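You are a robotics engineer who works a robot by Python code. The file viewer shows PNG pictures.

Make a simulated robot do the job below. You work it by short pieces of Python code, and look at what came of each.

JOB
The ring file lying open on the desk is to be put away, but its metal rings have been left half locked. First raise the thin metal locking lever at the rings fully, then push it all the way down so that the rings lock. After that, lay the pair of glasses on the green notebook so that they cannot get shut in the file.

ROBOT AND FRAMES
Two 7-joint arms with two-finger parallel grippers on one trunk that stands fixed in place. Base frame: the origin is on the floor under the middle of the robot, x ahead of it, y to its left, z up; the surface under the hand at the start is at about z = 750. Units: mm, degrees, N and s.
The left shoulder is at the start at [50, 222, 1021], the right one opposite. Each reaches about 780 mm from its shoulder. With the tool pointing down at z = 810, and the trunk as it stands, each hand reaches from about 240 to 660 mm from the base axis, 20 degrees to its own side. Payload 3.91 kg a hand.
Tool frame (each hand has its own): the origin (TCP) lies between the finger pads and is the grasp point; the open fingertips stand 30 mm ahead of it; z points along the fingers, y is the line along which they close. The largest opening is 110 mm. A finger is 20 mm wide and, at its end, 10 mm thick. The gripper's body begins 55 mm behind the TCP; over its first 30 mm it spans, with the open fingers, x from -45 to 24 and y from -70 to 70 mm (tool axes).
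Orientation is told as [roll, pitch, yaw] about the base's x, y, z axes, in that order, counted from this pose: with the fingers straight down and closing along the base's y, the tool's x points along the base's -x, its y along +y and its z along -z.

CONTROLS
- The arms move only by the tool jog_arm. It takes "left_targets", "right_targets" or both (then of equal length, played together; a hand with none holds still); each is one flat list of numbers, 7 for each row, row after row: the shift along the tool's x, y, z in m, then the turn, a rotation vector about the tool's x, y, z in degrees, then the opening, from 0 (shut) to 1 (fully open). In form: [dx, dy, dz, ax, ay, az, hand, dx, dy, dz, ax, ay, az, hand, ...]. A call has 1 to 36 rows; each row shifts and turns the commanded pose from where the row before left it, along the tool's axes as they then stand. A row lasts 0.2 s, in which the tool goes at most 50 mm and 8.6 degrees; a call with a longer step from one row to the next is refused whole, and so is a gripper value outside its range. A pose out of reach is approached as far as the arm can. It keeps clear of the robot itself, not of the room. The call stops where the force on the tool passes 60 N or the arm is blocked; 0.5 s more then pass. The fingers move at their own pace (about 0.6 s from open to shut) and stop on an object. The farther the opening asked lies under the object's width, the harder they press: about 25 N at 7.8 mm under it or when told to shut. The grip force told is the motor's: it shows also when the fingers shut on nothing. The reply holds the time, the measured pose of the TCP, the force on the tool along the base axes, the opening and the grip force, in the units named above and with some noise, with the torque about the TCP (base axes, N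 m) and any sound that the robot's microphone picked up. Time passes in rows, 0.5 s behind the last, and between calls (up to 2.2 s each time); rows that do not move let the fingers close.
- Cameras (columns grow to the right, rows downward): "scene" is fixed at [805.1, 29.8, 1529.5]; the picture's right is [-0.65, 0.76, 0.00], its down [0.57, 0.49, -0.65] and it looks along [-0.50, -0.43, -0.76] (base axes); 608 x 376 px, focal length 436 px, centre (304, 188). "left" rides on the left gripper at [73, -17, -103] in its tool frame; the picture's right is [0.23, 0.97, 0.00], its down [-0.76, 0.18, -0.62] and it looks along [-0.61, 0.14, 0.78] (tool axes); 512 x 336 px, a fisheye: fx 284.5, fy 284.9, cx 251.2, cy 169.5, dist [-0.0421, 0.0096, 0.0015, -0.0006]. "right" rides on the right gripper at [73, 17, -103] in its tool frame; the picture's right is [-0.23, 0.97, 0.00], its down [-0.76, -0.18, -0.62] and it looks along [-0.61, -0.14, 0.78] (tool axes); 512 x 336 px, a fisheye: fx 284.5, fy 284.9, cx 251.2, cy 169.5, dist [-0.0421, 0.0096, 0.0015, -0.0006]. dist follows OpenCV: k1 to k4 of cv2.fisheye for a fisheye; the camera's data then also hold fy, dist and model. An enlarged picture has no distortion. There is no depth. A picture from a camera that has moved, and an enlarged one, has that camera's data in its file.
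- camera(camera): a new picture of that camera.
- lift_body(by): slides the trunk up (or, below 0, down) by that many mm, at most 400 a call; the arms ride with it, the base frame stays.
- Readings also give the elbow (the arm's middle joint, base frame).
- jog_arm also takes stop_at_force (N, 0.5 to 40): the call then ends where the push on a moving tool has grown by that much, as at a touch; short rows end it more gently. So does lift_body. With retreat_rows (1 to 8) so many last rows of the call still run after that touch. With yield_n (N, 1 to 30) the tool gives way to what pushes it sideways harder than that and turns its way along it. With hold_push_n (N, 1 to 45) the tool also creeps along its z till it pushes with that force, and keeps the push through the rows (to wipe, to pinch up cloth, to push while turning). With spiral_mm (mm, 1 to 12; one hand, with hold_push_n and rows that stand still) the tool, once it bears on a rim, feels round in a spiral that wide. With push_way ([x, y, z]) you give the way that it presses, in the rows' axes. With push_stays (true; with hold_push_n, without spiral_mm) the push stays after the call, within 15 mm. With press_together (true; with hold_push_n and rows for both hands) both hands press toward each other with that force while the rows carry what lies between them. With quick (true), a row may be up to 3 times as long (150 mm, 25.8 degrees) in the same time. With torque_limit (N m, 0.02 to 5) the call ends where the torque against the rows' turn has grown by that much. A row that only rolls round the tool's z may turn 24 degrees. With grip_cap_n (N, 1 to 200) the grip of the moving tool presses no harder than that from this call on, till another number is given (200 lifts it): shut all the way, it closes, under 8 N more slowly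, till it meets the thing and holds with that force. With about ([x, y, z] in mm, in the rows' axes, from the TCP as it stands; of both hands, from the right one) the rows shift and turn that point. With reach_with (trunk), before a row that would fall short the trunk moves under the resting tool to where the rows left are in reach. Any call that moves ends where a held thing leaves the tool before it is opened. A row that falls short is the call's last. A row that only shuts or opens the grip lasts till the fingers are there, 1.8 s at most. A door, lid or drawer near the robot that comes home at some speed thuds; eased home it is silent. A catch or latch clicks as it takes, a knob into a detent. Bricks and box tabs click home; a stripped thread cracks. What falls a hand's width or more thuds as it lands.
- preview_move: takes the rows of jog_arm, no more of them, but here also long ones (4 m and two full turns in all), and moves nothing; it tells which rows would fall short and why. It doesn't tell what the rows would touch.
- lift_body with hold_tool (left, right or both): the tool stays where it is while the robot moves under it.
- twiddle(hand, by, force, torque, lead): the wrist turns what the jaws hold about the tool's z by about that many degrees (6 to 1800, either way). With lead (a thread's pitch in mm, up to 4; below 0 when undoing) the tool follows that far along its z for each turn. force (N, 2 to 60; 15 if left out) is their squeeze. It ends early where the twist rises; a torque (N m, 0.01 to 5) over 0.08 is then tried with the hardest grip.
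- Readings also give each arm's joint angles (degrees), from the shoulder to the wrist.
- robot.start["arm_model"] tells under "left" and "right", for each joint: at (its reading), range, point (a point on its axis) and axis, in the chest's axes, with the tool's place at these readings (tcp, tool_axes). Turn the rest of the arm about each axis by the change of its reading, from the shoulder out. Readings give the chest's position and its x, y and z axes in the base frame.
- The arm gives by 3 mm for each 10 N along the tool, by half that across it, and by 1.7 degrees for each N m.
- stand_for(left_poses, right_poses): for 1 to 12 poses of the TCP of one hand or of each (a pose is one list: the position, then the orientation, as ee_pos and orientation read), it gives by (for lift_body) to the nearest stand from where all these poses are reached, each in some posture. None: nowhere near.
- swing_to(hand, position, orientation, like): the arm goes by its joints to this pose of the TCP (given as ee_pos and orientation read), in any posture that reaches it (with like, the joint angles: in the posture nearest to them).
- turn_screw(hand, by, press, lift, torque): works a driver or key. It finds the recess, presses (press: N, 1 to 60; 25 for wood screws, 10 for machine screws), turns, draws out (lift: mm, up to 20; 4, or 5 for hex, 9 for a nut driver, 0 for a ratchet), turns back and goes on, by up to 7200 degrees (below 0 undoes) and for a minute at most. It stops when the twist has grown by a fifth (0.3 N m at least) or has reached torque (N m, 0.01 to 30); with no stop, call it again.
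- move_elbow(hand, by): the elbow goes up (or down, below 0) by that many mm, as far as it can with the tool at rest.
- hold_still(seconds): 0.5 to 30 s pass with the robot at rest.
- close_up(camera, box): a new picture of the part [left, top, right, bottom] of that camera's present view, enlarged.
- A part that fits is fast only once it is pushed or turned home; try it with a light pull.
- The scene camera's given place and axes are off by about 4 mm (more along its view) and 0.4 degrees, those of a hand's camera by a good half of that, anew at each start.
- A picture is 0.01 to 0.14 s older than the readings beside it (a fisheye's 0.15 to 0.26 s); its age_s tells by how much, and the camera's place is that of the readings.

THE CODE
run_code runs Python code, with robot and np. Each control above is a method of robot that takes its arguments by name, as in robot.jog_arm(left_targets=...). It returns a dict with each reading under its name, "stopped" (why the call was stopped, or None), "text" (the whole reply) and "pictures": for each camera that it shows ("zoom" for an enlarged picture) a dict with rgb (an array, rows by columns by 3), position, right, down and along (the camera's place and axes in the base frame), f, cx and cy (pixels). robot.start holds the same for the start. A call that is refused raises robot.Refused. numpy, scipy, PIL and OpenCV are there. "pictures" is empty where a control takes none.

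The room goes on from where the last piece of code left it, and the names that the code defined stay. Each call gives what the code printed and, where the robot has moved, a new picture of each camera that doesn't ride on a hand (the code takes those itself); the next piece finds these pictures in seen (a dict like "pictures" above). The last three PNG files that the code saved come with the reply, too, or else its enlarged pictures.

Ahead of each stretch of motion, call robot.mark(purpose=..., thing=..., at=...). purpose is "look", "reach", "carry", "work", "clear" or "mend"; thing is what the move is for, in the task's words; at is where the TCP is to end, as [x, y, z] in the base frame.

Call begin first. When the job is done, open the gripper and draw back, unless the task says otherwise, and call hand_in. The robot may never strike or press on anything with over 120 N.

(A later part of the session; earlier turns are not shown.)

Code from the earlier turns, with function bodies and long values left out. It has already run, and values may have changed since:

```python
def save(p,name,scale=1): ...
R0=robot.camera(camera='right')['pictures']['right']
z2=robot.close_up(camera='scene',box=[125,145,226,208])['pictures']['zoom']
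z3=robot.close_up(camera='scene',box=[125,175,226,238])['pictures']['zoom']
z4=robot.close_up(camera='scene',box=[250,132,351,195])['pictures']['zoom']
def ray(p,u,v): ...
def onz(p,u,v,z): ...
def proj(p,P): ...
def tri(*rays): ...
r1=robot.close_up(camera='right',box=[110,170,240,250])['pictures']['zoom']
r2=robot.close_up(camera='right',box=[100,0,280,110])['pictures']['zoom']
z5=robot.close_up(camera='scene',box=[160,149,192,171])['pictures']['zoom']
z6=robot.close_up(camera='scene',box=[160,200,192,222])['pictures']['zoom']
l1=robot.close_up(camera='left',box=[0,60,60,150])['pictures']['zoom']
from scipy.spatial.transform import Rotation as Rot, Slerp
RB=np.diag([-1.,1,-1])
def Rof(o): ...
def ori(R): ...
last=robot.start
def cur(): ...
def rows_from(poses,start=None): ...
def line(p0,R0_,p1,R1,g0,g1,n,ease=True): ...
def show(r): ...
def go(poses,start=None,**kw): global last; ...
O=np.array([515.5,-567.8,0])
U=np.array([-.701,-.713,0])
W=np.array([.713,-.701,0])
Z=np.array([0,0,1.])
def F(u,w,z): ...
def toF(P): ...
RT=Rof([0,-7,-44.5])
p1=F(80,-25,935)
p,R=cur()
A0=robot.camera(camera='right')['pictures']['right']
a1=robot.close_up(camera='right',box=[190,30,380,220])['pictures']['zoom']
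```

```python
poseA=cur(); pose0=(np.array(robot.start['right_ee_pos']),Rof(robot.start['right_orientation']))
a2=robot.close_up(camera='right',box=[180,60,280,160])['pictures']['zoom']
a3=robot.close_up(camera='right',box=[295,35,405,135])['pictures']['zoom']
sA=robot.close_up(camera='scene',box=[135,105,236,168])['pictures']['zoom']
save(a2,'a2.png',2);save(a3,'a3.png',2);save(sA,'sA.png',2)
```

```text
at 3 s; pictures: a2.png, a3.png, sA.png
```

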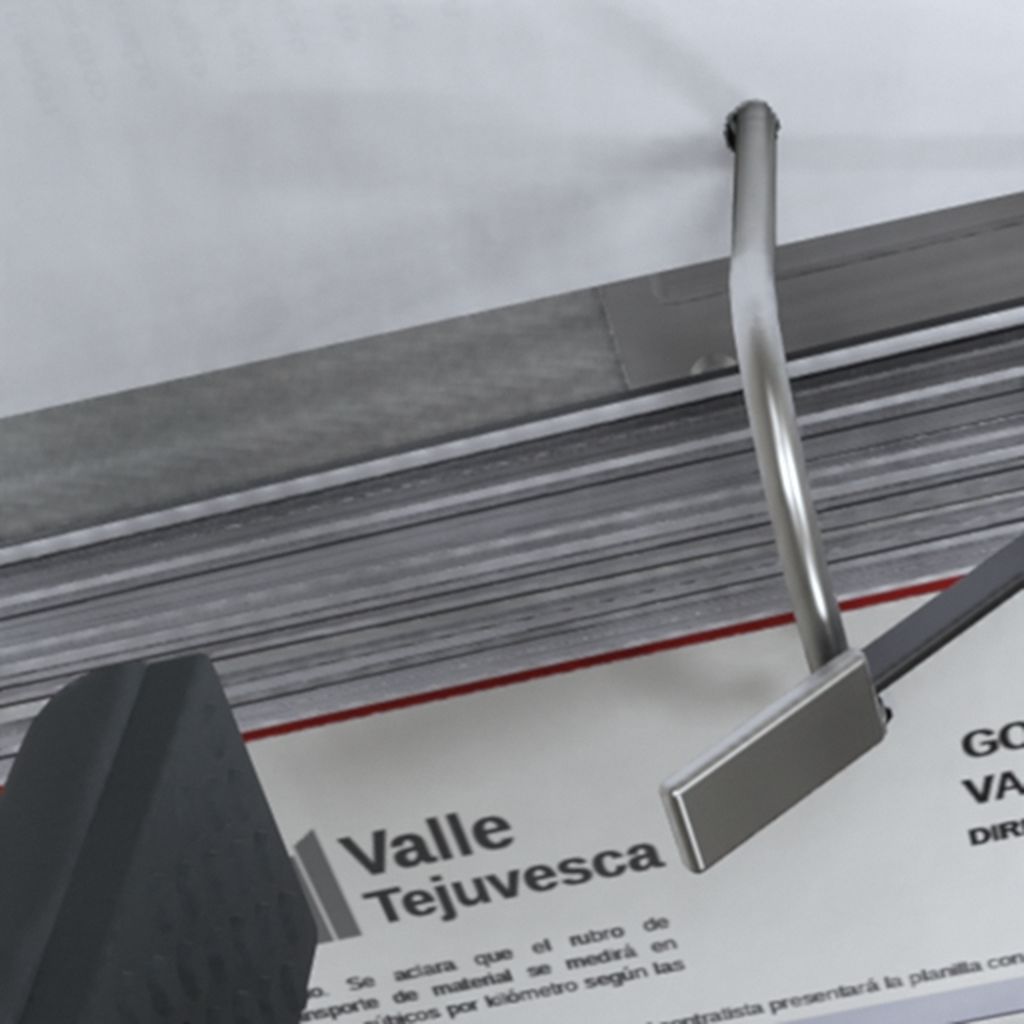

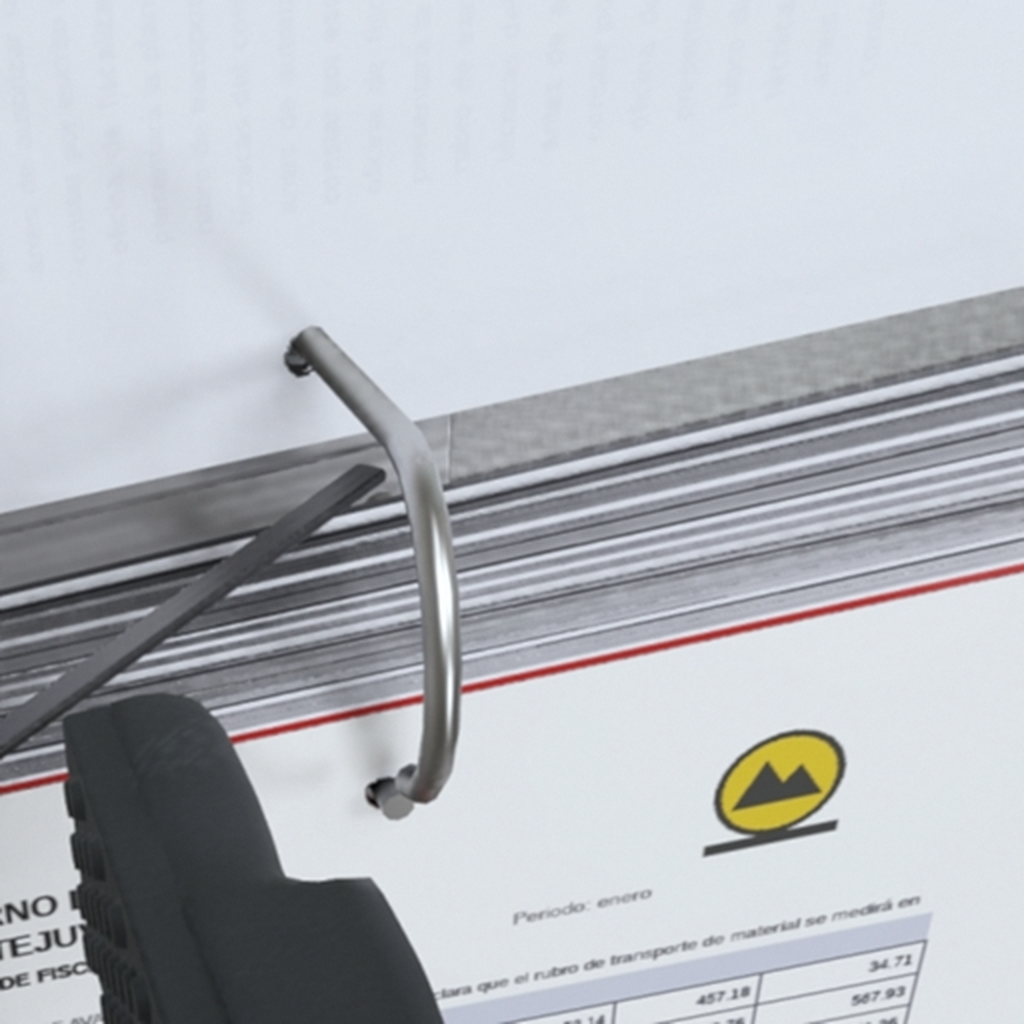

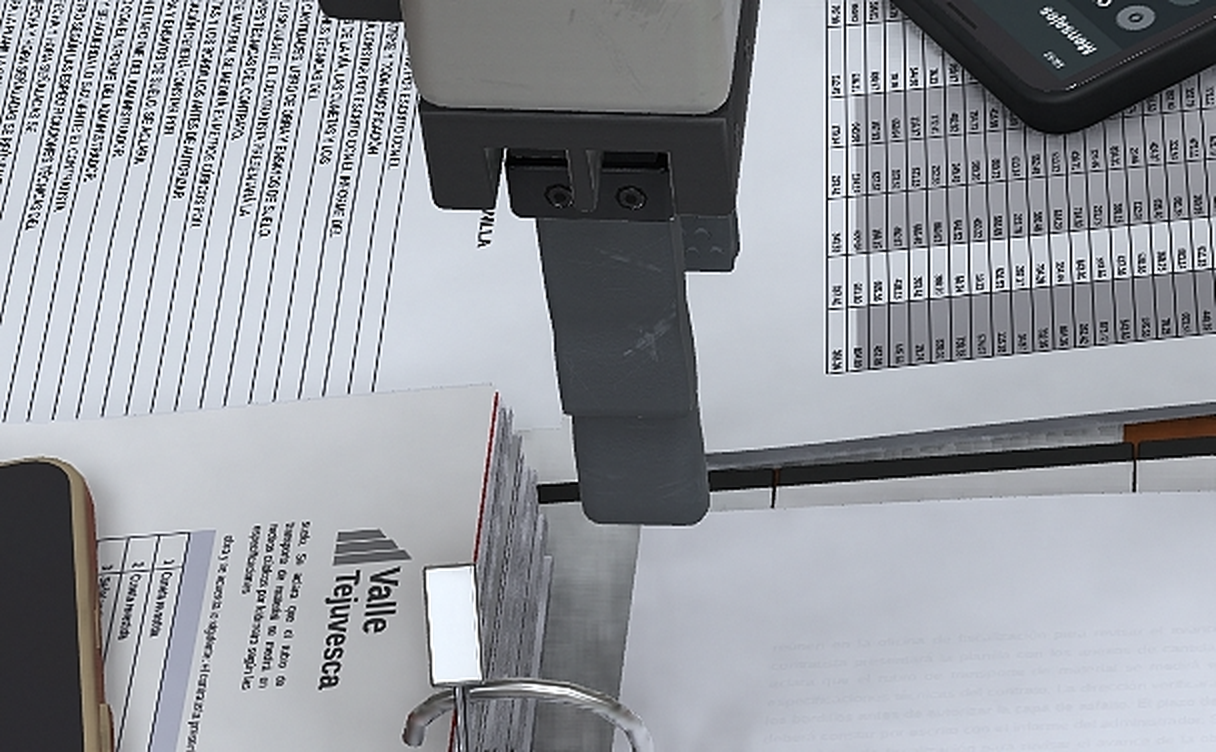

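```python
from scipy.optimize import least_squares
for p in (R0,r1,r2): p['Rtool']=pose0[1]
for p in (A0,a1,a2,a3): p['Rtool']=poseA[1]
def corr(p,c):
    q=dict(p)
    if 'Rtool' in p:
        Rt=p['Rtool']; dR=Rot.from_rotvec(Rt@c[9:12],degrees=True).as_matrix(); dp=Rt@c[6:9]
    else:
        dR=Rot.from_rotvec(c[3:6],degrees=True).as_matrix(); dp=c[0:3]
    q['position']=p['position']+dp
    for k in('right','down','along'): q[k]=dR@p[k]
    return q
obs={
'hole far':[(z2,775,422),(a2,752,128)],
'hole near':[(z3,737,381),(a3,303,355),(r1,632,460)],
'pivot':[(z3,622,448),(a3,382,474),(r1,642,511)],
'post near':[(z2,449,607),(a3,396,805)],
'logo':[(z3,353,487),(a3,779,782)],
'bar1':[(z3,308,454),(a3,704,851)],'bar2':[(z3,297,531),(a3,837,825)],
'pad tip+':[(z5,421,140),(a2,703,868)],'pad tip-':[(z5,552,130),(a2,676,794)],
'pad base+':[(z5,443,448),(a2,884,732)],'pad base-':[(z5,574,440),(a2,862,657)],
'v1':[(z5,384,114),(a2,313,829)],'v2':[(z5,176,130),(a2,360,935)],
'tab':[(z4,310,159),(r2,226,548)],'paper':[(z4,274,151),(r2,211,572)],'step':[(z4,341,511),(r2,596,745)],
'tip1':[(z4,196,299),(r2,396,765)],'tip2':[(z4,404,622),(r2,754,821)],
'hinge1':[(z4,668,78),(r2,246,198)],'hinge2':[(z4,1001,502),(r2,877,311)],
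'sl1':[(z4,386,238),(r2,347,563)],'sl2':[(z4,685,657),(r2,852,637)],
'np1':[(z4,823,212),(r2,519,237)],'np2':[(z4,862,261),(r2,594,250)],
'bend1':[(z4,293,305),(r2,389,663)],'bend2':[(z4,560,692),(r2,826,727)],
}
T=lambda pose,v: pose[0]+pose[1]@np.array(v,float)
known=[(sA,645,524,T(poseA,[0,35,29]),1.5),(a2,208,655,T(poseA,[10,-27.5,29]),1.5),(a2,318,935,T(poseA,[-10,-27.5,29]),1.5),(a3,65,716,T(poseA,[10,27.5,29]),1.5)]
def res(c):
    r=[]
    for k,ob in obs.items():
        rs=[ray(corr(p,c),u/2,v/2) for p,u,v in ob]; P,_=tri(*rs)
        for o,d in rs: r+=list(np.cross(P-o,d)/0.5)
    for p,u,v,P,s in known:
        o,d=ray(corr(p,c),u/2,v/2); r+=list(np.cross(P-o,d)/s)
    r+=list(c/np.array([4]*3+[.4]*3+[2]*3+[.25]*3))
    return np.array(r)
sol=least_squares(res,np.zeros(12)); C=sol.x; print(C.round(2).tolist(),sol.cost)
pts={}
for k,ob in obs.items():
    P,e=tri(*[ray(corr(p,C),u/2,v/2) for p,u,v in ob]); pts[k]=P; print(k,P,toF(P),e)
for p,u,v,P,s in known: print(proj(corr(p,C),P)*2,proj(p,P)*2,u,v)
```

```text
[-0.79, -3.71, 0.35, -0.54, -0.32, -0.08, 0.91, 0.18, -1.79, 0.27, 0.02, -0.04] 7.157992235490947
hole far [ 463.3 -632.1  766.5] [ 82.4   7.9 766.5] [0.1, 0.1]
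hole near [ 519.9 -575.1  766.9] [  2.1   8.2 766.9] [0.1, 0.2, 0.2]
pivot [ 542.6 -581.9  763. ] [ -9.   29.2 763. ] [0.1, 0.3, 0.3]
post near [ 550.4 -603.8  811.2] [  1.2  50.1 811.2] [0.0, 0.0]
logo [ 593.6 -575.7  807.6] [-49.1  61.2 807.6] [0.1, 0.1]
bar1 [ 594.3 -587.9  807.6] [-40.9  70.2 807.6] [0.0, 0.0]
bar2 [ 605.8 -575.5  807.7] [-57.8  69.8 807.7] [0.2, 0.2]
pad tip+ [ 473.7 -660.   848. ] [ 95.   34.8 848. ] [0.1, 0.1]
pad tip- [ 467.2 -653.9  848.2] [ 95.3  26.  848.2] [0.1, 0.1]
pad base+ [ 485.4 -647.7  834.5] [ 78.   34.5 834.5] [0.2, 0.2]
pad base- [ 479.  -641.7  834.4] [ 78.3  25.8 834.4] [0.0, 0.0]
v1 [ 454.2 -705.2  807.7] [140.9  52.6 807.7] [0.0, 0.0]
v2 [ 465.1 -715.8  807.6] [140.9  67.8 807.6] [0.1, 0.1]
tab [ 240.4 -563.4  759.4] [ 189.7 -199.2  759.4] [0.0, 0.0]
paper [ 244.7 -569.8  760.9] [ 191.3 -191.7  760.9] [0.1, 0.1]
step [ 311.6 -488.3  760. ] [  86.2 -201.1  760. ] [0.1, 0.1]
tip1 [ 298.9 -538.7  777.7] [ 131.1 -174.8  777.7] [0.3, 0.3]
tip2 [ 336.7 -447.1  778.1] [  39.3 -212.1  778.1] [0.2, 0.2]
hinge1 [ 176.3 -517.1  764.8] [ 201.6 -277.3  764.8] [0.2, 0.2]
hinge2 [ 228.2 -385.9  764.8] [  71.7 -332.4  764.8] [0.0, 0.0]
sl1 [ 250.3 -532.5  763. ] [ 160.7 -213.9  763. ] [0.3, 0.3]
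sl2 [ 298.4 -409.2  762.3] [  39.1 -266.   762.3] [0.1, 0.1]
np1 [ 196.6 -458.   776.8] [ 145.3 -304.4  776.8] [0.1, 0.1]
np2 [ 202.4 -443.   776.5] [ 130.5 -310.8  776.5] [0.1, 0.1]
bend1 [ 276.5 -534.5  761.9] [ 143.7 -193.7  761.9] [0.1, 0.1]
bend2 [ 320.6 -422.2  762. ] [  32.8 -241.   762. ] [0.2, 0.2]
[648.2 513.7] [601.1 477.8] 645 524
[226.6 653.5] [208.9 658.1] 208 655
[339.9 940.6] [325.3 948.5] 318 935
[ 47.9 721.2] [ 44.2 720.5] 65 716
at 3 s; pictures: none, as the robot has not moved
```

```python
def cz(p,u,v,z): return toF(onz(corr(p,C),u/2,v/2,z))
def onplane(p,u,v,n,val):
    o,d=ray(corr(p,C),u/2,v/2); t=(val-(o-O)@n)/(d@n); return toF(o+t*d)
print('thin edge',cz(a2,0,418,766.5),cz(a2,597,288,766.5),cz(a3,1023,287,766.5),cz(z2,762,40,766.5),cz(z2,716,390,766.5),cz(z3,622,750,766.5))
print('red edge',cz(a2,245,735,807),cz(a2,960,578,807),cz(a3,1023,565,807),cz(z2,605,0,807),cz(z3,462,750,807))
for z in (754,756,758): print('stack foot',cz(a2,0,548,z),cz(a2,630,398,z),cz(z2,670,80,z),cz(z2,640,380,z),cz(z3,560,750,z))
print('far ring',[onplane(z5,u,v,U,82) for u,v in [(390,600),(470,475),(560,447),(690,435),(830,452),(985,535)]])
print('near ring',[onplane(z3,u,v,U,2) for u,v in [(487,225),(600,165),(720,200)]])
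```

```text
thin edge [169.6  20.5 766.5] [102.2  21.  766.5] [-89.1  21.4 766.5] [192.5  20.  766.5] [ 92.2  20.4 766.5] [-80.1  21.  766.5]
red edge [143.8  39.7 807. ] [ 69.5  38.4 807. ] [-73.7  36.  807. ] [163.8  40.4 807. ] [-106.6   35.5  807. ]
stack foot [181.9  43.  754. ] [104.   41.4 754. ] [195.4  42.3 754. ] [108.2  39.8 754. ] [-70.1  35.9 754. ]
stack foot [181.1  41.9 756. ] [103.6  40.3 756. ] [193.3  41.7 756. ] [106.4  39.2 756. ] [-71.6  35.3 756. ]
stack foot [180.2  40.8 758. ] [103.3  39.2 758. ] [191.1  41.  758. ] [104.5  38.5 758. ] [-73.   34.7 758. ]
far ring [array([ 82. ,  43.3, 816.1]), array([ 82. ,  34.9, 828. ]), array([ 82. ,  28.1, 830.2]), array([ 82. ,  19. , 830.5]), array([ 82. ,   9.8, 827.9]), array([ 82. ,   1. , 818.6])]
near ring [array([  2. ,  42.2, 816.1]), array([  2. ,  18.9, 830.1]), array([  2. ,   0.2, 818.4])]
at 3 s; pictures: none, as the robot has not moved
```

```python
def tipP(u,w,z,R=None):
    R=RT if R is None else R
    return F(u,w,z)-30*R[:,2]
def tipF():
    p,R=cur(); return toF(p+30*R[:,2])
G=32/110
p2=tipP(85.5,29,835.5)
robot.mark(purpose='reach',thing='locking lever',at=p2.tolist())
p,R=cur()
ps=line(p,R,p2,RT,0.5,G,7)
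# slight bow so the last part comes from above
ps=[(q+Z*10*np.sin(np.pi*(i+1)/7),Q,g) for i,(q,Q,g) in enumerate(ps)]
go(ps); print(tipF())
def hz(box,name):
    p=robot.close_up(camera='right',box=box)['pictures']['zoom']; p['Rtool']=cur()[1]; save(p,name,2); return p
def sz(box,name):
    p=robot.close_up(camera='scene',box=box)['pictures']['zoom']; save(p,name,2); return p
b1=hz([170,10,420,230],'b1.png'); sB=sz([125,150,226,213],'sB.png')
```

```text
{'stopped': None, 'time': 4.6, 'right_ee_pos': [473.9, -645.7, 864.4], 'right_orientation': [-0.1, -7.3, -44.7], 'right_force': [0.1, -0.7, -0.5], 'right_ft_torque': [-0.04, 0.0, 0.0], 'right_finger_gap': 31.1, 'right_grip_force': 0.1, 'right_joint angles': [-66.2, 127.8, 21.8, 29.6, 138.8, -74.4, 9.5], 'right_elbow': [232.4, -453.6, 1081.7], "right joints allow a turn about the tool's z of": [160.0, -180.0], 'chest position': [0.4, 0.1, 1021.3]}
[ 84.8  28.8 834.6]
at 5 s; pictures: scene, b1.png, sB.png
```

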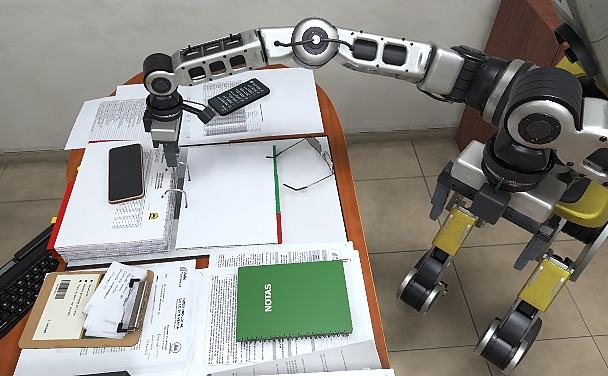

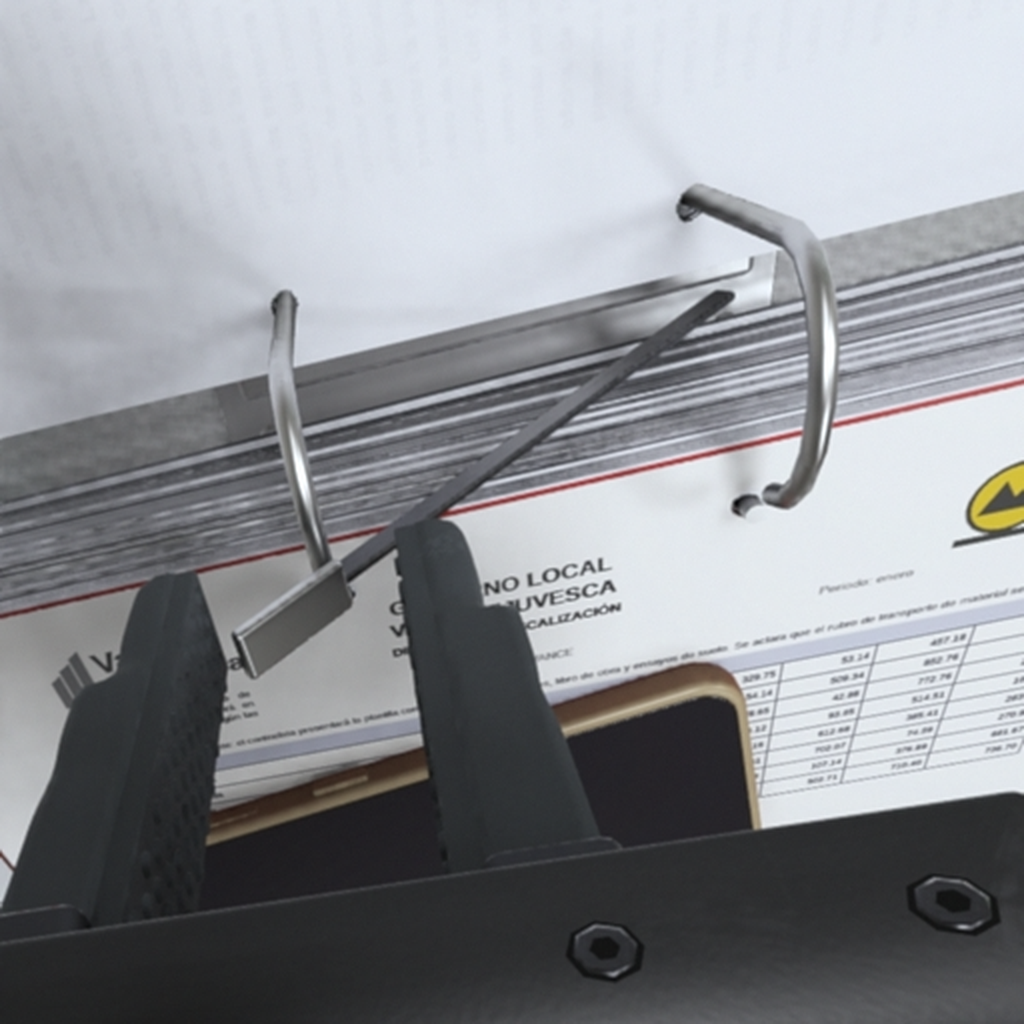

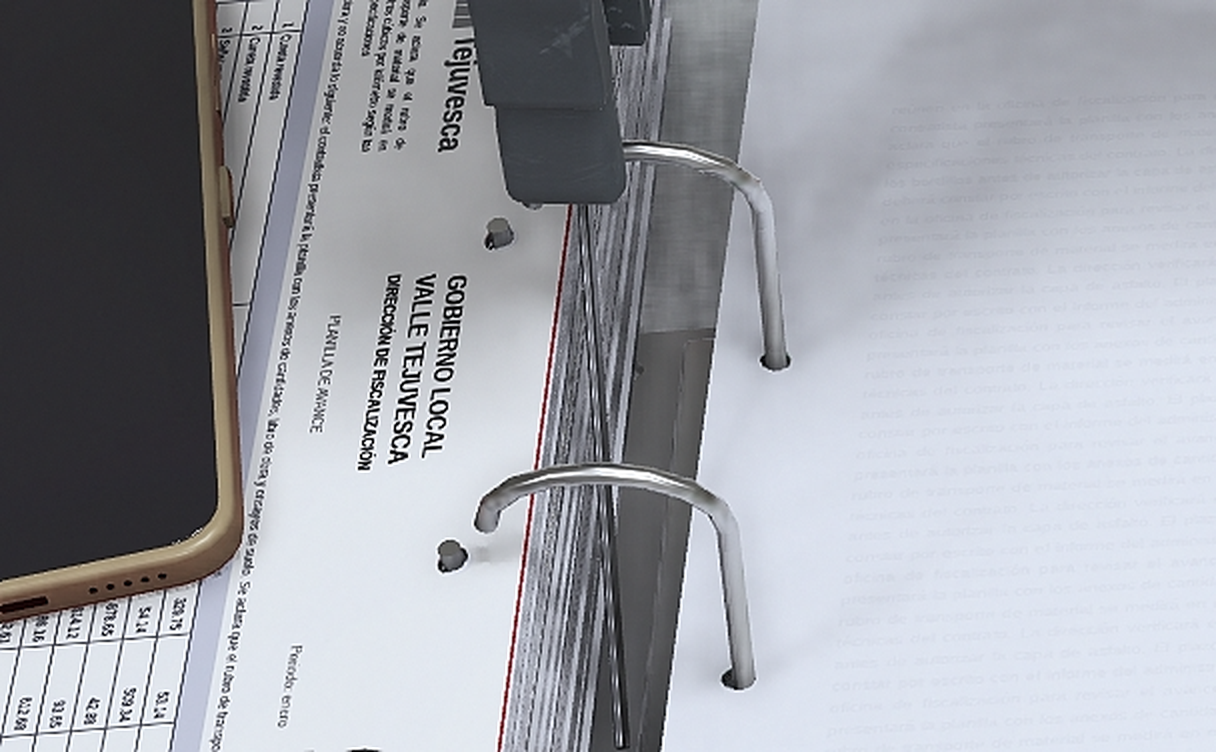

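```python
PU,PZ=-9.,763.
def wl(u): return 29.2+(u+9)*0.011
up=[]
for th in np.arange(39,75,1.0):
    a=np.radians(th); u=PU+135*np.cos(a); ov=np.interp(th,[38,60,75],[12,9,8.5])
    up.append((tipP(u-15.5,wl(u)-0.5,PZ+135*np.sin(a)-ov),RT,G))
print(len(up),robot.preview_move(right_targets=rows_from(up))['text'])
dn=[]
for th in np.arange(70,-1,-5.):
    a=np.radians(th); u=PU+127*np.cos(a)
    dn.append((tipP(u+15.5,np.interp(th,[25,50],[26,29]),PZ+127*np.sin(a)),RT,G))
print(robot.preview_move(right_targets=rows_from(up[::4]+dn))['text'])
print([onplane(b1,u,v,W,w) for u,v,w in [(238,637,26),(256,676,34.8),(732,297,29.2)]])
```

```text
36 right hand would fall short: row 32 (row 32: joint 1, 5 at its end (1 is at the shoulder); short by 4.0 mm and 0.0 degrees; another posture of the arm reaches the last pose; with reach_with the robot looks for a place from which the rows are in reach)
right hand would fall short: row 22, 24 (row 22: joint 1, 5 at its end (1 is at the shoulder); short by 12.0 mm and 0.0 degrees; another posture of the arm reaches the last pose; with reach_with the robot looks for a place from which the rows are in reach)
[array([ 96.1,  26. , 845.6]), array([ 95.5,  34.8, 845.6]), array([-10.6,  29.2, 759.7])]
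at 5 s; pictures: scene
```

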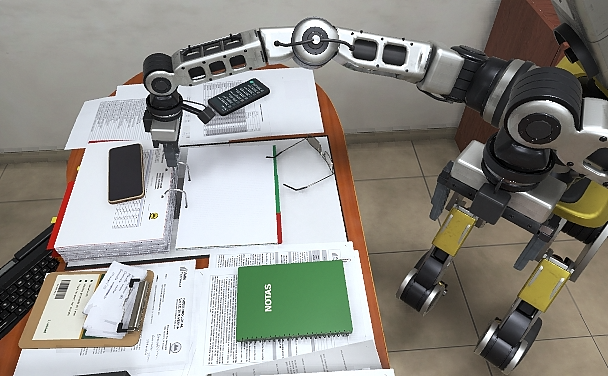

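```python
poseB=cur()
obs['hole far'].append((b1,285,305)); obs['hole near'].append((b1,690,205)); obs['pivot'].append((b1,732,297))
obs['pad tip-'].append((b1,238,636)); obs['pad tip+'].append((b1,256,676)); obs['pad base-'].append((b1,339,563)); obs['pad base+'].append((b1,351,604))
obs['v1'].append((b1,76,652)); obs['post near'].append((b1,753,507))
known.append((sB,568,203,T(poseB,[0,15.5+7.5,29]),1.5))
def fit(keys=None):
    global C
    sol=least_squares(res,C); C=sol.x; print(C.round(2).tolist(),sol.cost)
    for k,ob in obs.items():
        P,e=tri(*[ray(corr(p,C),u/2,v/2) for p,u,v in ob]); pts[k]=P
        if keys is None or k in keys: print(k,P,toF(P),e)
fit(['hole far','hole near','pivot','pad tip-','pad tip+','pad base-','pad base+','v1','post near','tab','bend2'])
AM=robot.start['arm_model']['right']
def fk(q,ch=np.array([0.3,0.2,1021.2])):
    Rr=np.eye(3);t=np.zeros(3);el=None
    for i in range(7):
        a=np.array(AM['axis'][i]);a/=np.linalg.norm(a);pt=np.array(AM['point'][i])
        if i==3: el=Rr@pt+t+ch
        Ri=Rot.from_rotvec(a*np.radians(q[i]-AM['at'][i])).as_matrix()
        t=t+Rr@(pt-Ri@pt);Rr=Rr@Ri
    return Rr@np.array(AM['tcp'])+t+ch,Rr@np.array(AM['tool_axes']).T,el
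q0=np.array(last['right_joint angles']);print(fk(q0)[0],cur()[0])
def ik(P,R,q1,qs,ch=np.array([0.3,0.2,1021.2])):
    def f(x):
        p,Q,_=fk([q1,*x],ch);return np.r_[p-P,Rot.from_matrix(Q@R.T).as_rotvec()*200]
    s=least_squares(f,qs[1:]);q=np.r_[q1,s.x];return q,s.cost,fk(q,ch)[2]
for nm,P in [('top',up[-4][0]),('bottom',dn[-1][0]),('mid',dn[-5][0])]:
    for q1 in (-66,-60,-50,-40,-30,0):
        q,c,el=ik(P,RT,q1,q0);print(nm,q,round(c,1),el)
```

```text
[-2.43, -5.2, -2.29, -0.37, 0.03, 0.26, -1.29, -0.06, -1.44, 0.55, 0.66, -0.3] 25.004629924466755
hole far [ 461.6 -631.8  765.9] [ 83.4   6.4 765.9] [0.3, 0.3, 0.6]
hole near [ 517.7 -574.7  765.8] [  3.3   6.4 765.8] [0.1, 0.7, 0.3, 0.5]
pivot [ 540.5 -581.5  761.7] [ -7.8  27.4 761.7] [0.2, 0.6, 0.6, 0.4]
post near [ 548.4 -603.2  809.5] [  2.2  48.3 809.5] [0.5, 0.7, 1.2]
pad tip+ [ 472.9 -659.8  847.2] [ 95.5  34.1 847.2] [0.1, 0.3, 0.3]
pad tip- [ 466.3 -653.9  847.3] [ 95.9  25.3 847.3] [0.2, 0.5, 0.4]
pad base+ [ 484.3 -647.4  833.6] [ 78.6  33.6 833.6] [0.3, 0.1, 0.4]
pad base- [ 477.9 -641.6  833.6] [ 79.   24.9 833.6] [0.0, 0.4, 0.4]
v1 [ 453.2 -705.1  806.6] [141.6  51.9 806.6] [0.0, 0.3, 0.3]
tab [ 239.4 -564.4  761. ] [ 191.1 -199.3  761. ] [0.1, 0.1]
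bend2 [ 318.3 -423.2  763.1] [  35.2 -242.   763.1] [0.2, 0.2]
[ 473.5 -646.9  864.8] [ 473.9 -645.7  864.4]
top [-66.  141.   -0.   22.4 164.1 -79.5   9. ] 2.0 [ 269.7 -409.3 1097. ]
top [-60.  140.1  -0.   31.6 159.7 -74.3  11.3] 30.4 [ 257.9 -413.  1118. ]
top [-50.  137.6  -0.   46.  151.4 -66.2  16.4] 258.4 [ 231.4 -422.9 1147.1]
top [-40.  133.6  -0.   58.5 141.6 -59.8  22.4] 899.8 [ 197.4 -437.7 1165.5]
top [-30.  127.8  -0.   68.8 130.4 -56.3  28.7] 2054.1 [ 158.7 -457.3 1169.1]
top [  0.   99.7   0.   84.8  93.7 -64.8  39.9] 6169.5 [  70.3 -515.4 1071.4]
bottom [-66.  126.2  -0.   38.3 159.  -59.2   1.4] 33.5 [ 218.8 -462.3 1074.4]
bottom [-60.  124.2  -0.   45.  152.2 -55.7   4.9] 126.4 [ 205.  -468.3 1087.5]
bottom [-50.  119.8  -0.   54.7 139.7 -51.6  11.5] 462.3 [ 176.3 -480.4 1100.9]
bottom [-40.  114.   -0.   62.3 126.4 -50.4  18. ] 1009.2 [ 143.4 -493.9 1101.1]
bottom [-30.  107.    0.   67.6 113.4 -52.1  23.1] 1634.2 [ 111.2 -506.6 1086.7]
bottom [  0.   83.4   0.   71.3  79.7 -68.9  26.5] 2250.3 [  70.3 -517.7  987. ]
mid [-66.  127.    5.4  30.8 154.8 -69.1   2. ] 0.0 [ 223.3 -458.6 1076.5]
mid [-60.  126.9  -0.   38.  154.8 -64.6   3.4] 19.6 [ 215.2 -459.9 1093.4]
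mid [-50.  123.4  -0.   48.9 143.8 -59.3   9.3] 190.9 [ 188.7 -470.4 1111.3]
mid [-40.  118.6  -0.   58.  131.7 -56.5  15.7] 590.2 [ 157.1 -483.4 1117.4]
mid [-30.  112.4   0.   64.8 119.2 -56.5  21.4] 1171.4 [ 124.3 -497.2 1109.4]
mid [  0.   89.2   0.   72.8  85.  -70.5  27.7] 2346.5 [  70.3 -519.6 1016.9]
at 5 s; pictures: none, as the robot has not moved
```

```python
PU,PZ=-8.5,762.
def wl(u): return 28.2+(u+9)*0.015
def RTt(t): return Rof([0,-t,-44.7])
def mk_up(tm):
    up=[]
    for th in np.arange(39,75,1.0):
        a=np.radians(th); u=PU+135*np.cos(a); ov=np.interp(th,[38,60,75],[11.5,9,8.5]); R=RTt(np.interp(th,[38,55],[7.3,tm]))
        up.append((tipP(u-15.5,wl(u)-0.5,PZ+135*np.sin(a)-ov,R),R,G))
    return up
for tm in (10,11,12,13,14):
    up=mk_up(tm);dn=[];R=RTt(tm)
    for th in np.arange(72,-3,-6.):
        a=np.radians(th); u=PU+127*np.cos(a)
        dn.append((tipP(u+15.5,np.interp(th,[25,50],[26,29]),PZ+127*np.sin(a)-2,R),R,G))
    print(tm,robot.preview_move(right_targets=rows_from(up))['text'],'|',robot.preview_move(right_targets=rows_from(up[::4]+dn))['text'])
```

```text
10 every row is in reach | every row is in reach
11 every row is in reach | every row is in reach
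12 every row is in reach | every row is in reach
13 every row is in reach | every row is in reach
14 every row is in reach | every row is in reach
at 5 s; pictures: scene
```

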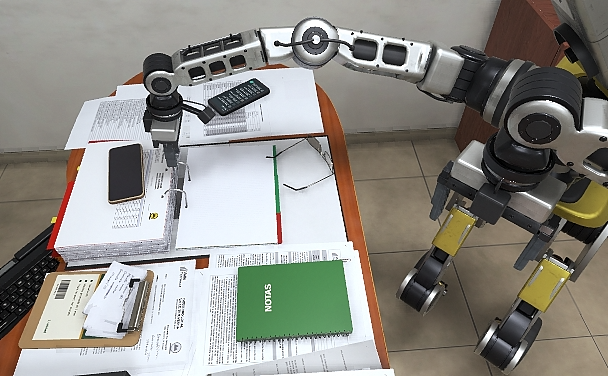

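```python
up=mk_up(11)
robot.mark(purpose='work',thing='locking lever',at=up[-1][0].tolist())
go(up,stop_at_force=4); print(tipF())
c1=hz([130,0,400,230],'c1.png'); sC=sz([110,140,250,228],'sC.png')
```

```text
{'stopped': "stopped in row 26 (right hand): the force on the tool changed by as much as was asked; the commanded pose now lies on the row's line, as far along as the tool got", 'time': 10.2, 'right_ee_pos': [502.3, -614.3, 902.1], 'right_orientation': [0.0, -10.9, -44.8], 'right_force': [-0.6, -1.5, -0.1], 'right_ft_torque': [-0.04, 0.03, -0.03], 'right_finger_gap': 30.9, 'right_grip_force': 0.7, 'right_joint angles': [-57.4, 131.7, 16.3, 37.5, 137.9, -71.6, 16.6], 'right_elbow': [230.9, -439.9, 1113.6], "right joints allow a turn about the tool's z of": [160.0, -190.0], 'chest position': [0.2, 0.1, 1021.1]}
  > stopped in row 26 (right hand): the force on the tool changed by as much as was asked; the commanded pose now lies on the row's line, as far along as the tool got
[ 42.4  28.9 872.6]
at 10 s; pictures: scene, c1.png, sC.png
```

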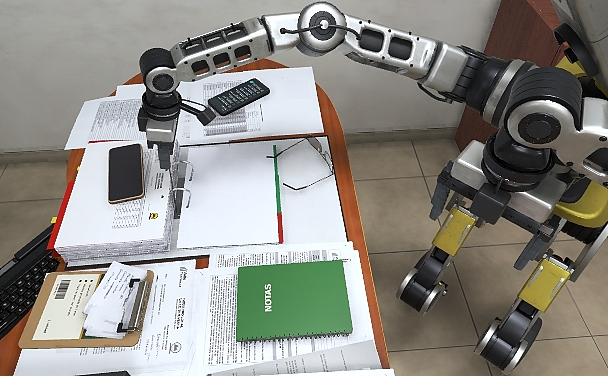

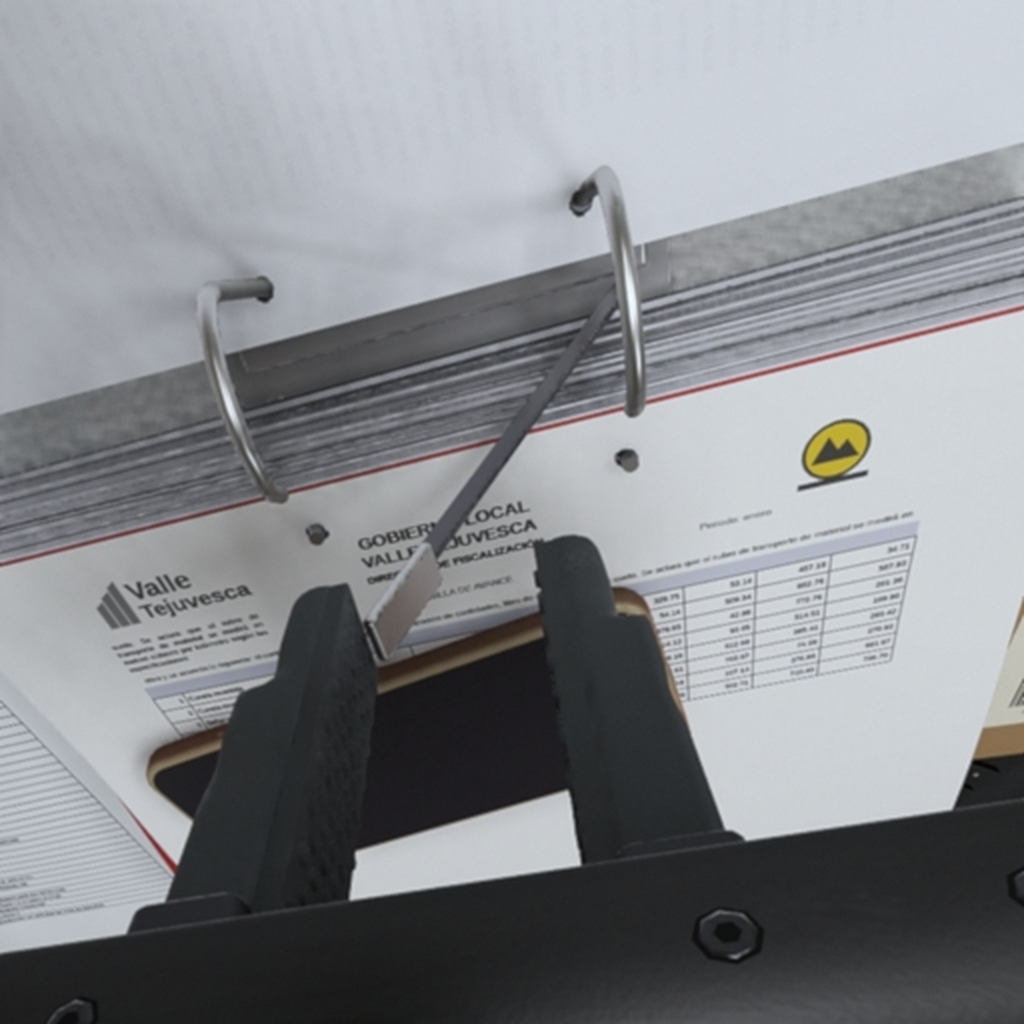

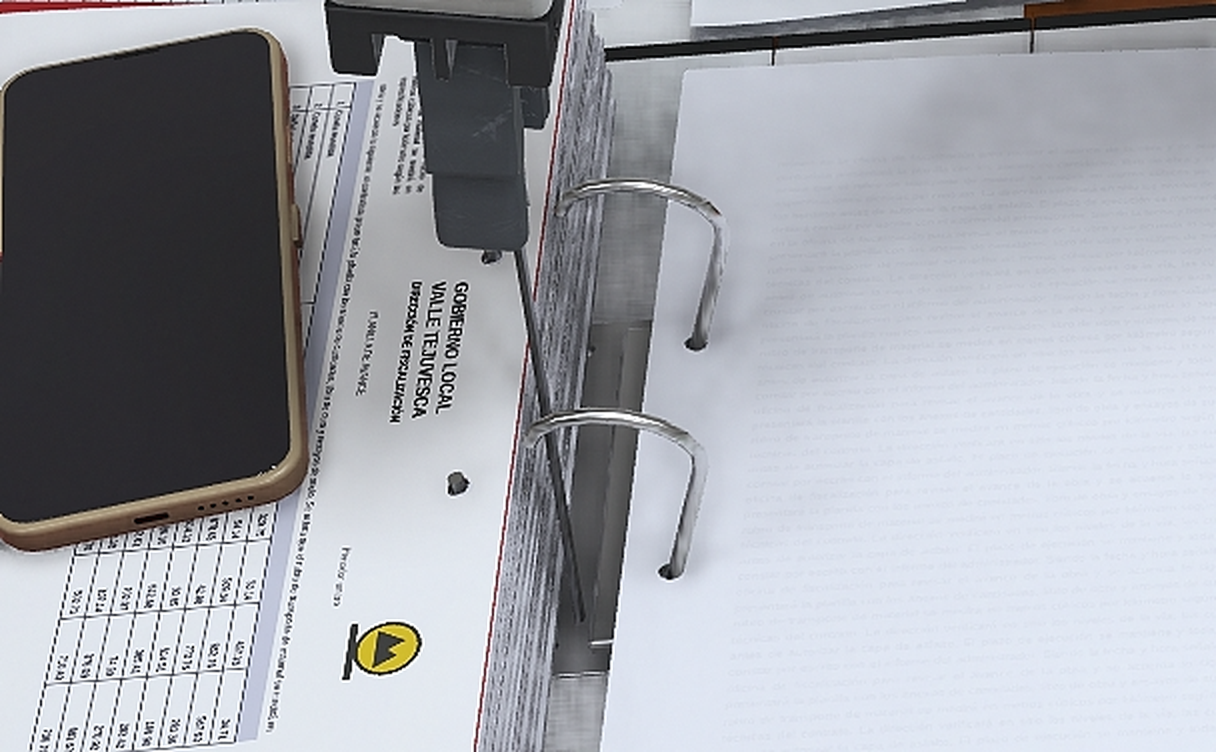

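```python
def lever_angle(p,u,v,w):
    q=onplane(p,u,v,W,w); return q,np.degrees(np.arctan2(q[2]-PZ,q[0]-PU)).round(1),np.hypot(q[2]-PZ,q[0]-PU).round(1)
print(lever_angle(c1,373,624,24.8),lever_angle(c1,388,657,33.6),lever_angle(c1,428,545,24.6))
R11=RTt(11)
more=[]
for th in np.arange(61.5,70,0.5):
    a=np.radians(th); u=PU+135*np.cos(a)
    more.append((tipP(u-15.5,28.8,PZ+135*np.sin(a)-7.8,R11),R11,G))
robot.mark(purpose='work',thing='locking lever',at=more[2][0].tolist())
go(more,stop_at_force=6); print(tipF())
c2=hz([130,0,400,230],'c2.png'); sC2=sz([110,140,250,228],'sC2.png')
```

```text
(array([ 56.6,  24.8, 878.4]), np.float64(60.8), np.float64(133.4)) (array([ 56.4,  33.6, 877.8]), np.float64(60.7), np.float64(132.7)) (array([ 46.3,  24.6, 858.8]), np.float64(60.5), np.float64(111.2))
{'stopped': "stopped in row 6 (right hand): the force on the tool changed by as much as was asked; the commanded pose now lies on the row's line, as far along as the tool got", 'time': 11.9, 'right_ee_pos': [502.6, -614.1, 902.0], 'right_orientation': [-0.2, -11.0, -44.9], 'right_force': [-2.8, -1.2, -0.2], 'right_ft_torque': [-0.05, 0.08, 0.02], 'right_finger_gap': 31.6, 'right_grip_force': 1.0, 'right_joint angles': [-57.4, 131.8, 16.4, 37.6, 137.6, -71.6, 17.0], 'right_elbow': [230.9, -438.9, 1113.9], "right joints allow a turn about the tool's z of": [160.0, -190.0], 'chest position': [0.1, 0.1, 1021.1]}
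  > stopped in row 6 (right hand): the force on the tool changed by as much as was asked; the commanded pose now lies on the row's line, as far along as the tool got
[ 42.2  29.  872.6]
at 12 s; pictures: scene, c2.png, sC2.png
```

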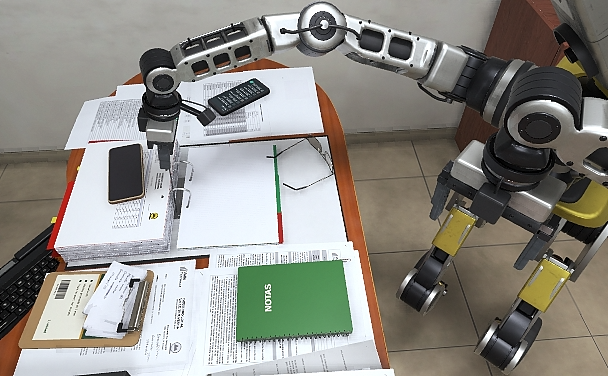

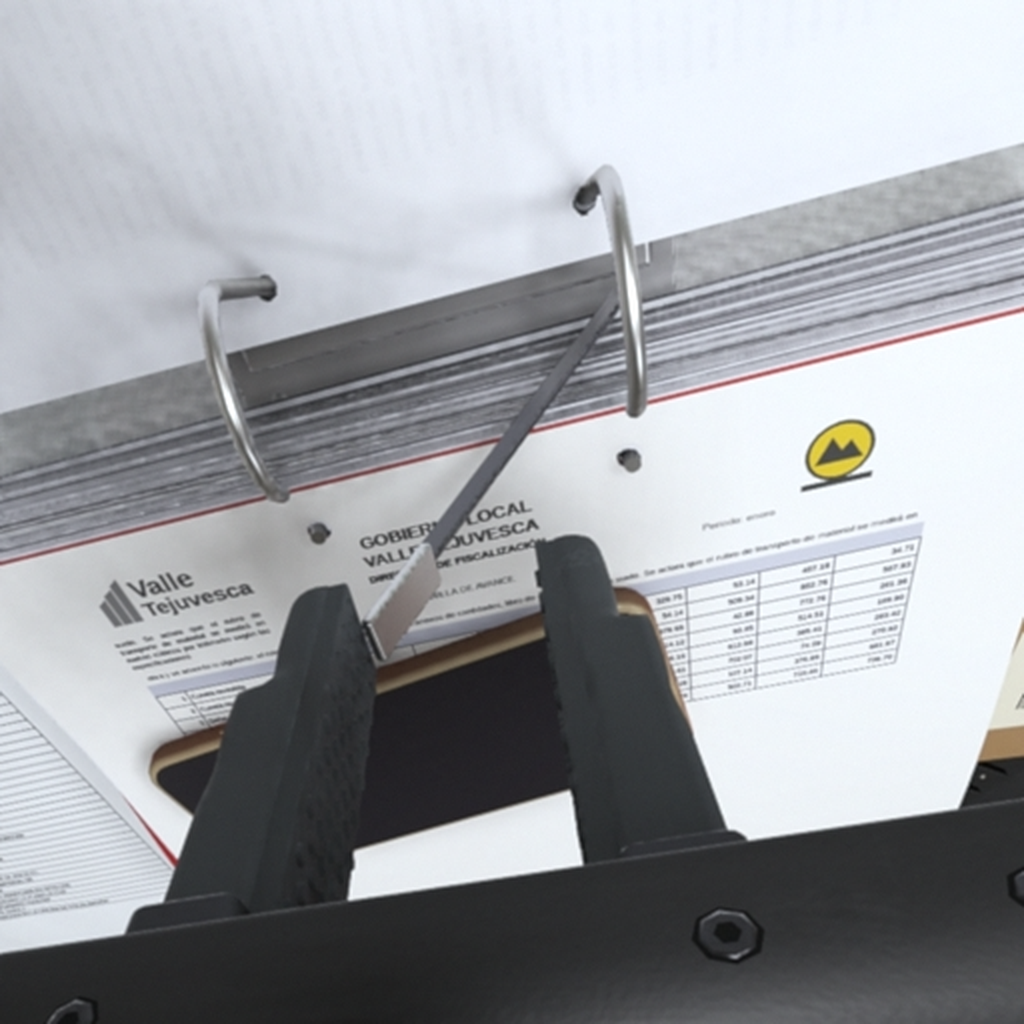

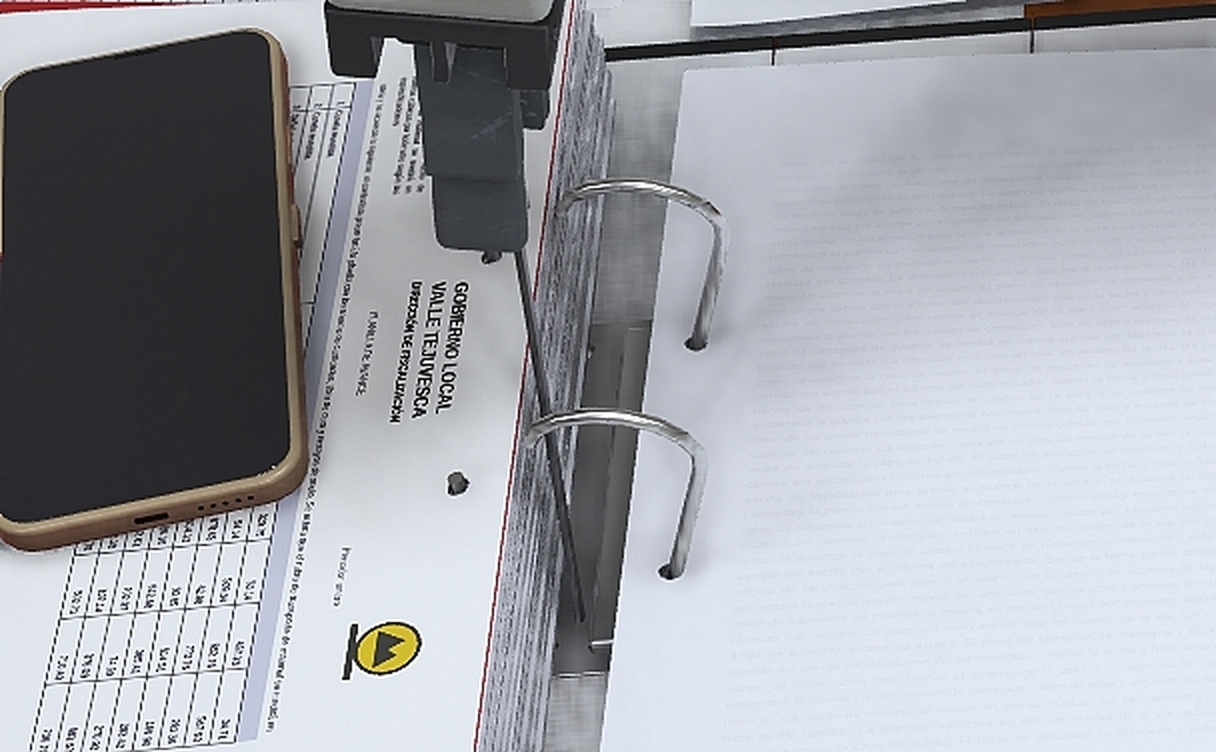

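```python
def dpose(th,r=127.,w=None):
    a=np.radians(th); u=PU+r*np.cos(a)
    w=np.interp(th,[28,50],[25.8,28.8]) if w is None else w
    return (tipP(u+15.7,w,PZ+r*np.sin(a),R11),R11,G)
dn=[(tipP(55,29,873,R11),R11,G)]+[dpose(t) for t in list(np.arange(61,10,-3.5))+list(np.arange(10,-1.1,-0.8))]
print(len(dn),robot.preview_move(right_targets=rows_from(dn))['text'])
robot.mark(purpose='work',thing='locking lever',at=dn[-1][0].tolist())
go(dn,stop_at_force=12); print(tipF())
d1=hz([170,20,460,240],'d1.png'); sD=sz([110,140,250,228],'sD.png')
```

```text
30 every row is in reach
{'stopped': None, 'time': 20.5, 'right_ee_pos': [435.8, -677.1, 797.1], 'right_orientation': [0.4, -11.2, -44.6], 'right_force': [-5.7, -0.1, 10.1], 'right_ft_torque': [0.06, 0.07, 0.09], 'right_finger_gap': 30.8, 'right_grip_force': 0.1, 'right_joint angles': [-66.3, 120.0, 17.5, 40.0, 138.5, -59.2, 7.9], 'right_elbow': [196.4, -477.1, 1065.8], "right joints allow a turn about the tool's z of": [170.0, -180.0], 'chest position': [-0.3, -0.1, 1020.6]}
[133.6  25.6 767.7]
at 21 s; pictures: scene, d1.png, sD.png
```

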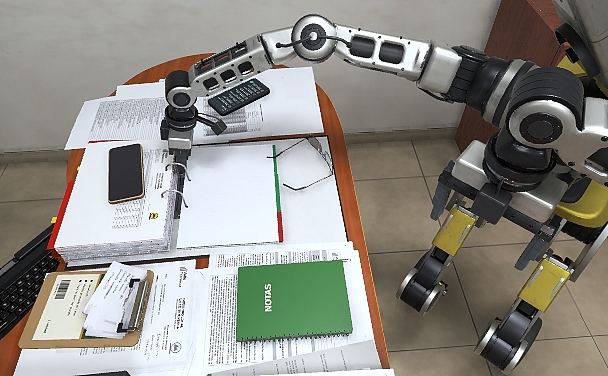

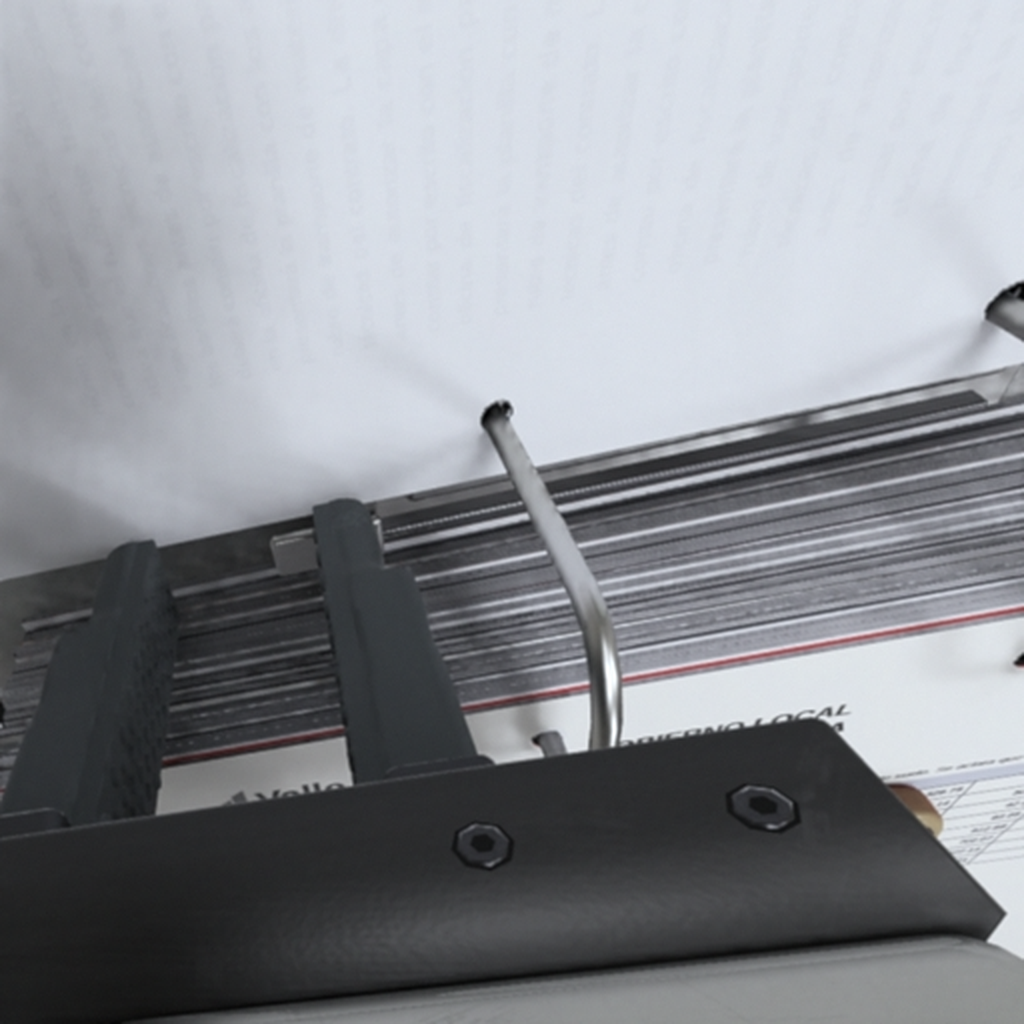

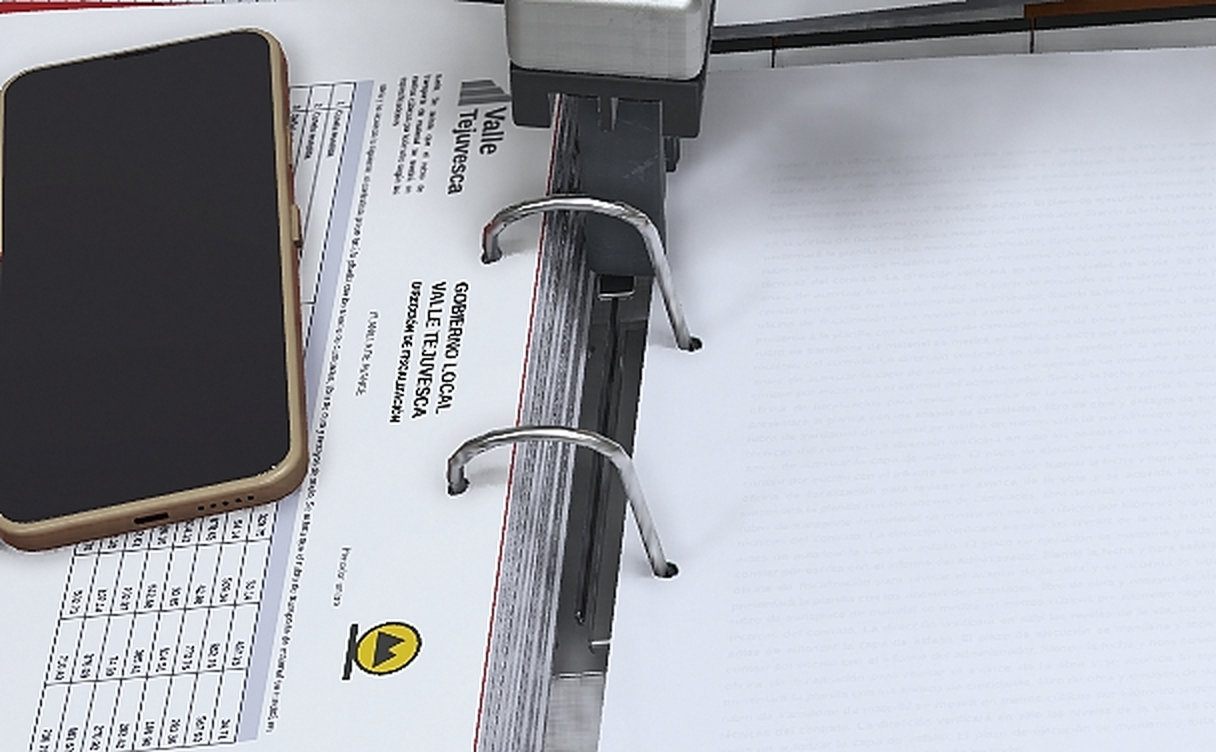

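```python
print(last['text'])
poseD=cur()
d2=hz([195,105,295,165],'d2.png'); d3=hz([380,70,470,140],'d3.png'); sD2=sz([155,155,205,187],'sD2.png')
```

```text
time: 20.5
left_ee_pos: [402.8, -21.7, 1067.6]
left_orientation: [-0.1, -0.1, 0.1]
left_force: [-1.0, -0.1, 0.2]
left_ft_torque: [0.0, 0.01, -0.01]
left_finger_gap: 109.9
left_grip_force: 0.0
left_joint angles: [117.8, 6.1, -81.2, 74.4, -65.4, 107.6, -105.6]
left_elbow: [311.5, 233.8, 1163.4]
right_ee_pos: [435.8, -677.1, 797.1]
right_orientation: [0.4, -11.2, -44.6]
right_force: [-5.7, -0.1, 10.1]
right_ft_torque: [0.06, 0.07, 0.09]
right_finger_gap: 30.8
right_grip_force: 0.1
right_joint angles: [-66.3, 120.0, 17.5, 40.0, 138.5, -59.2, 7.9]
right_elbow: [196.4, -477.1, 1065.8]
right joints allow a turn about the tool's z of: [170.0, -180.0]
trunk travel left (down, up): [-263.0, 220.0]
chest position: [-0.3, -0.1, 1020.6]
chest axes: [[1.0, 0.0, 0.001], [0.0, 1.0, -0.0012], [-0.001, 0.0012, 1.0]]
at 21 s; pictures: d2.png, d3.png, sD2.png
```

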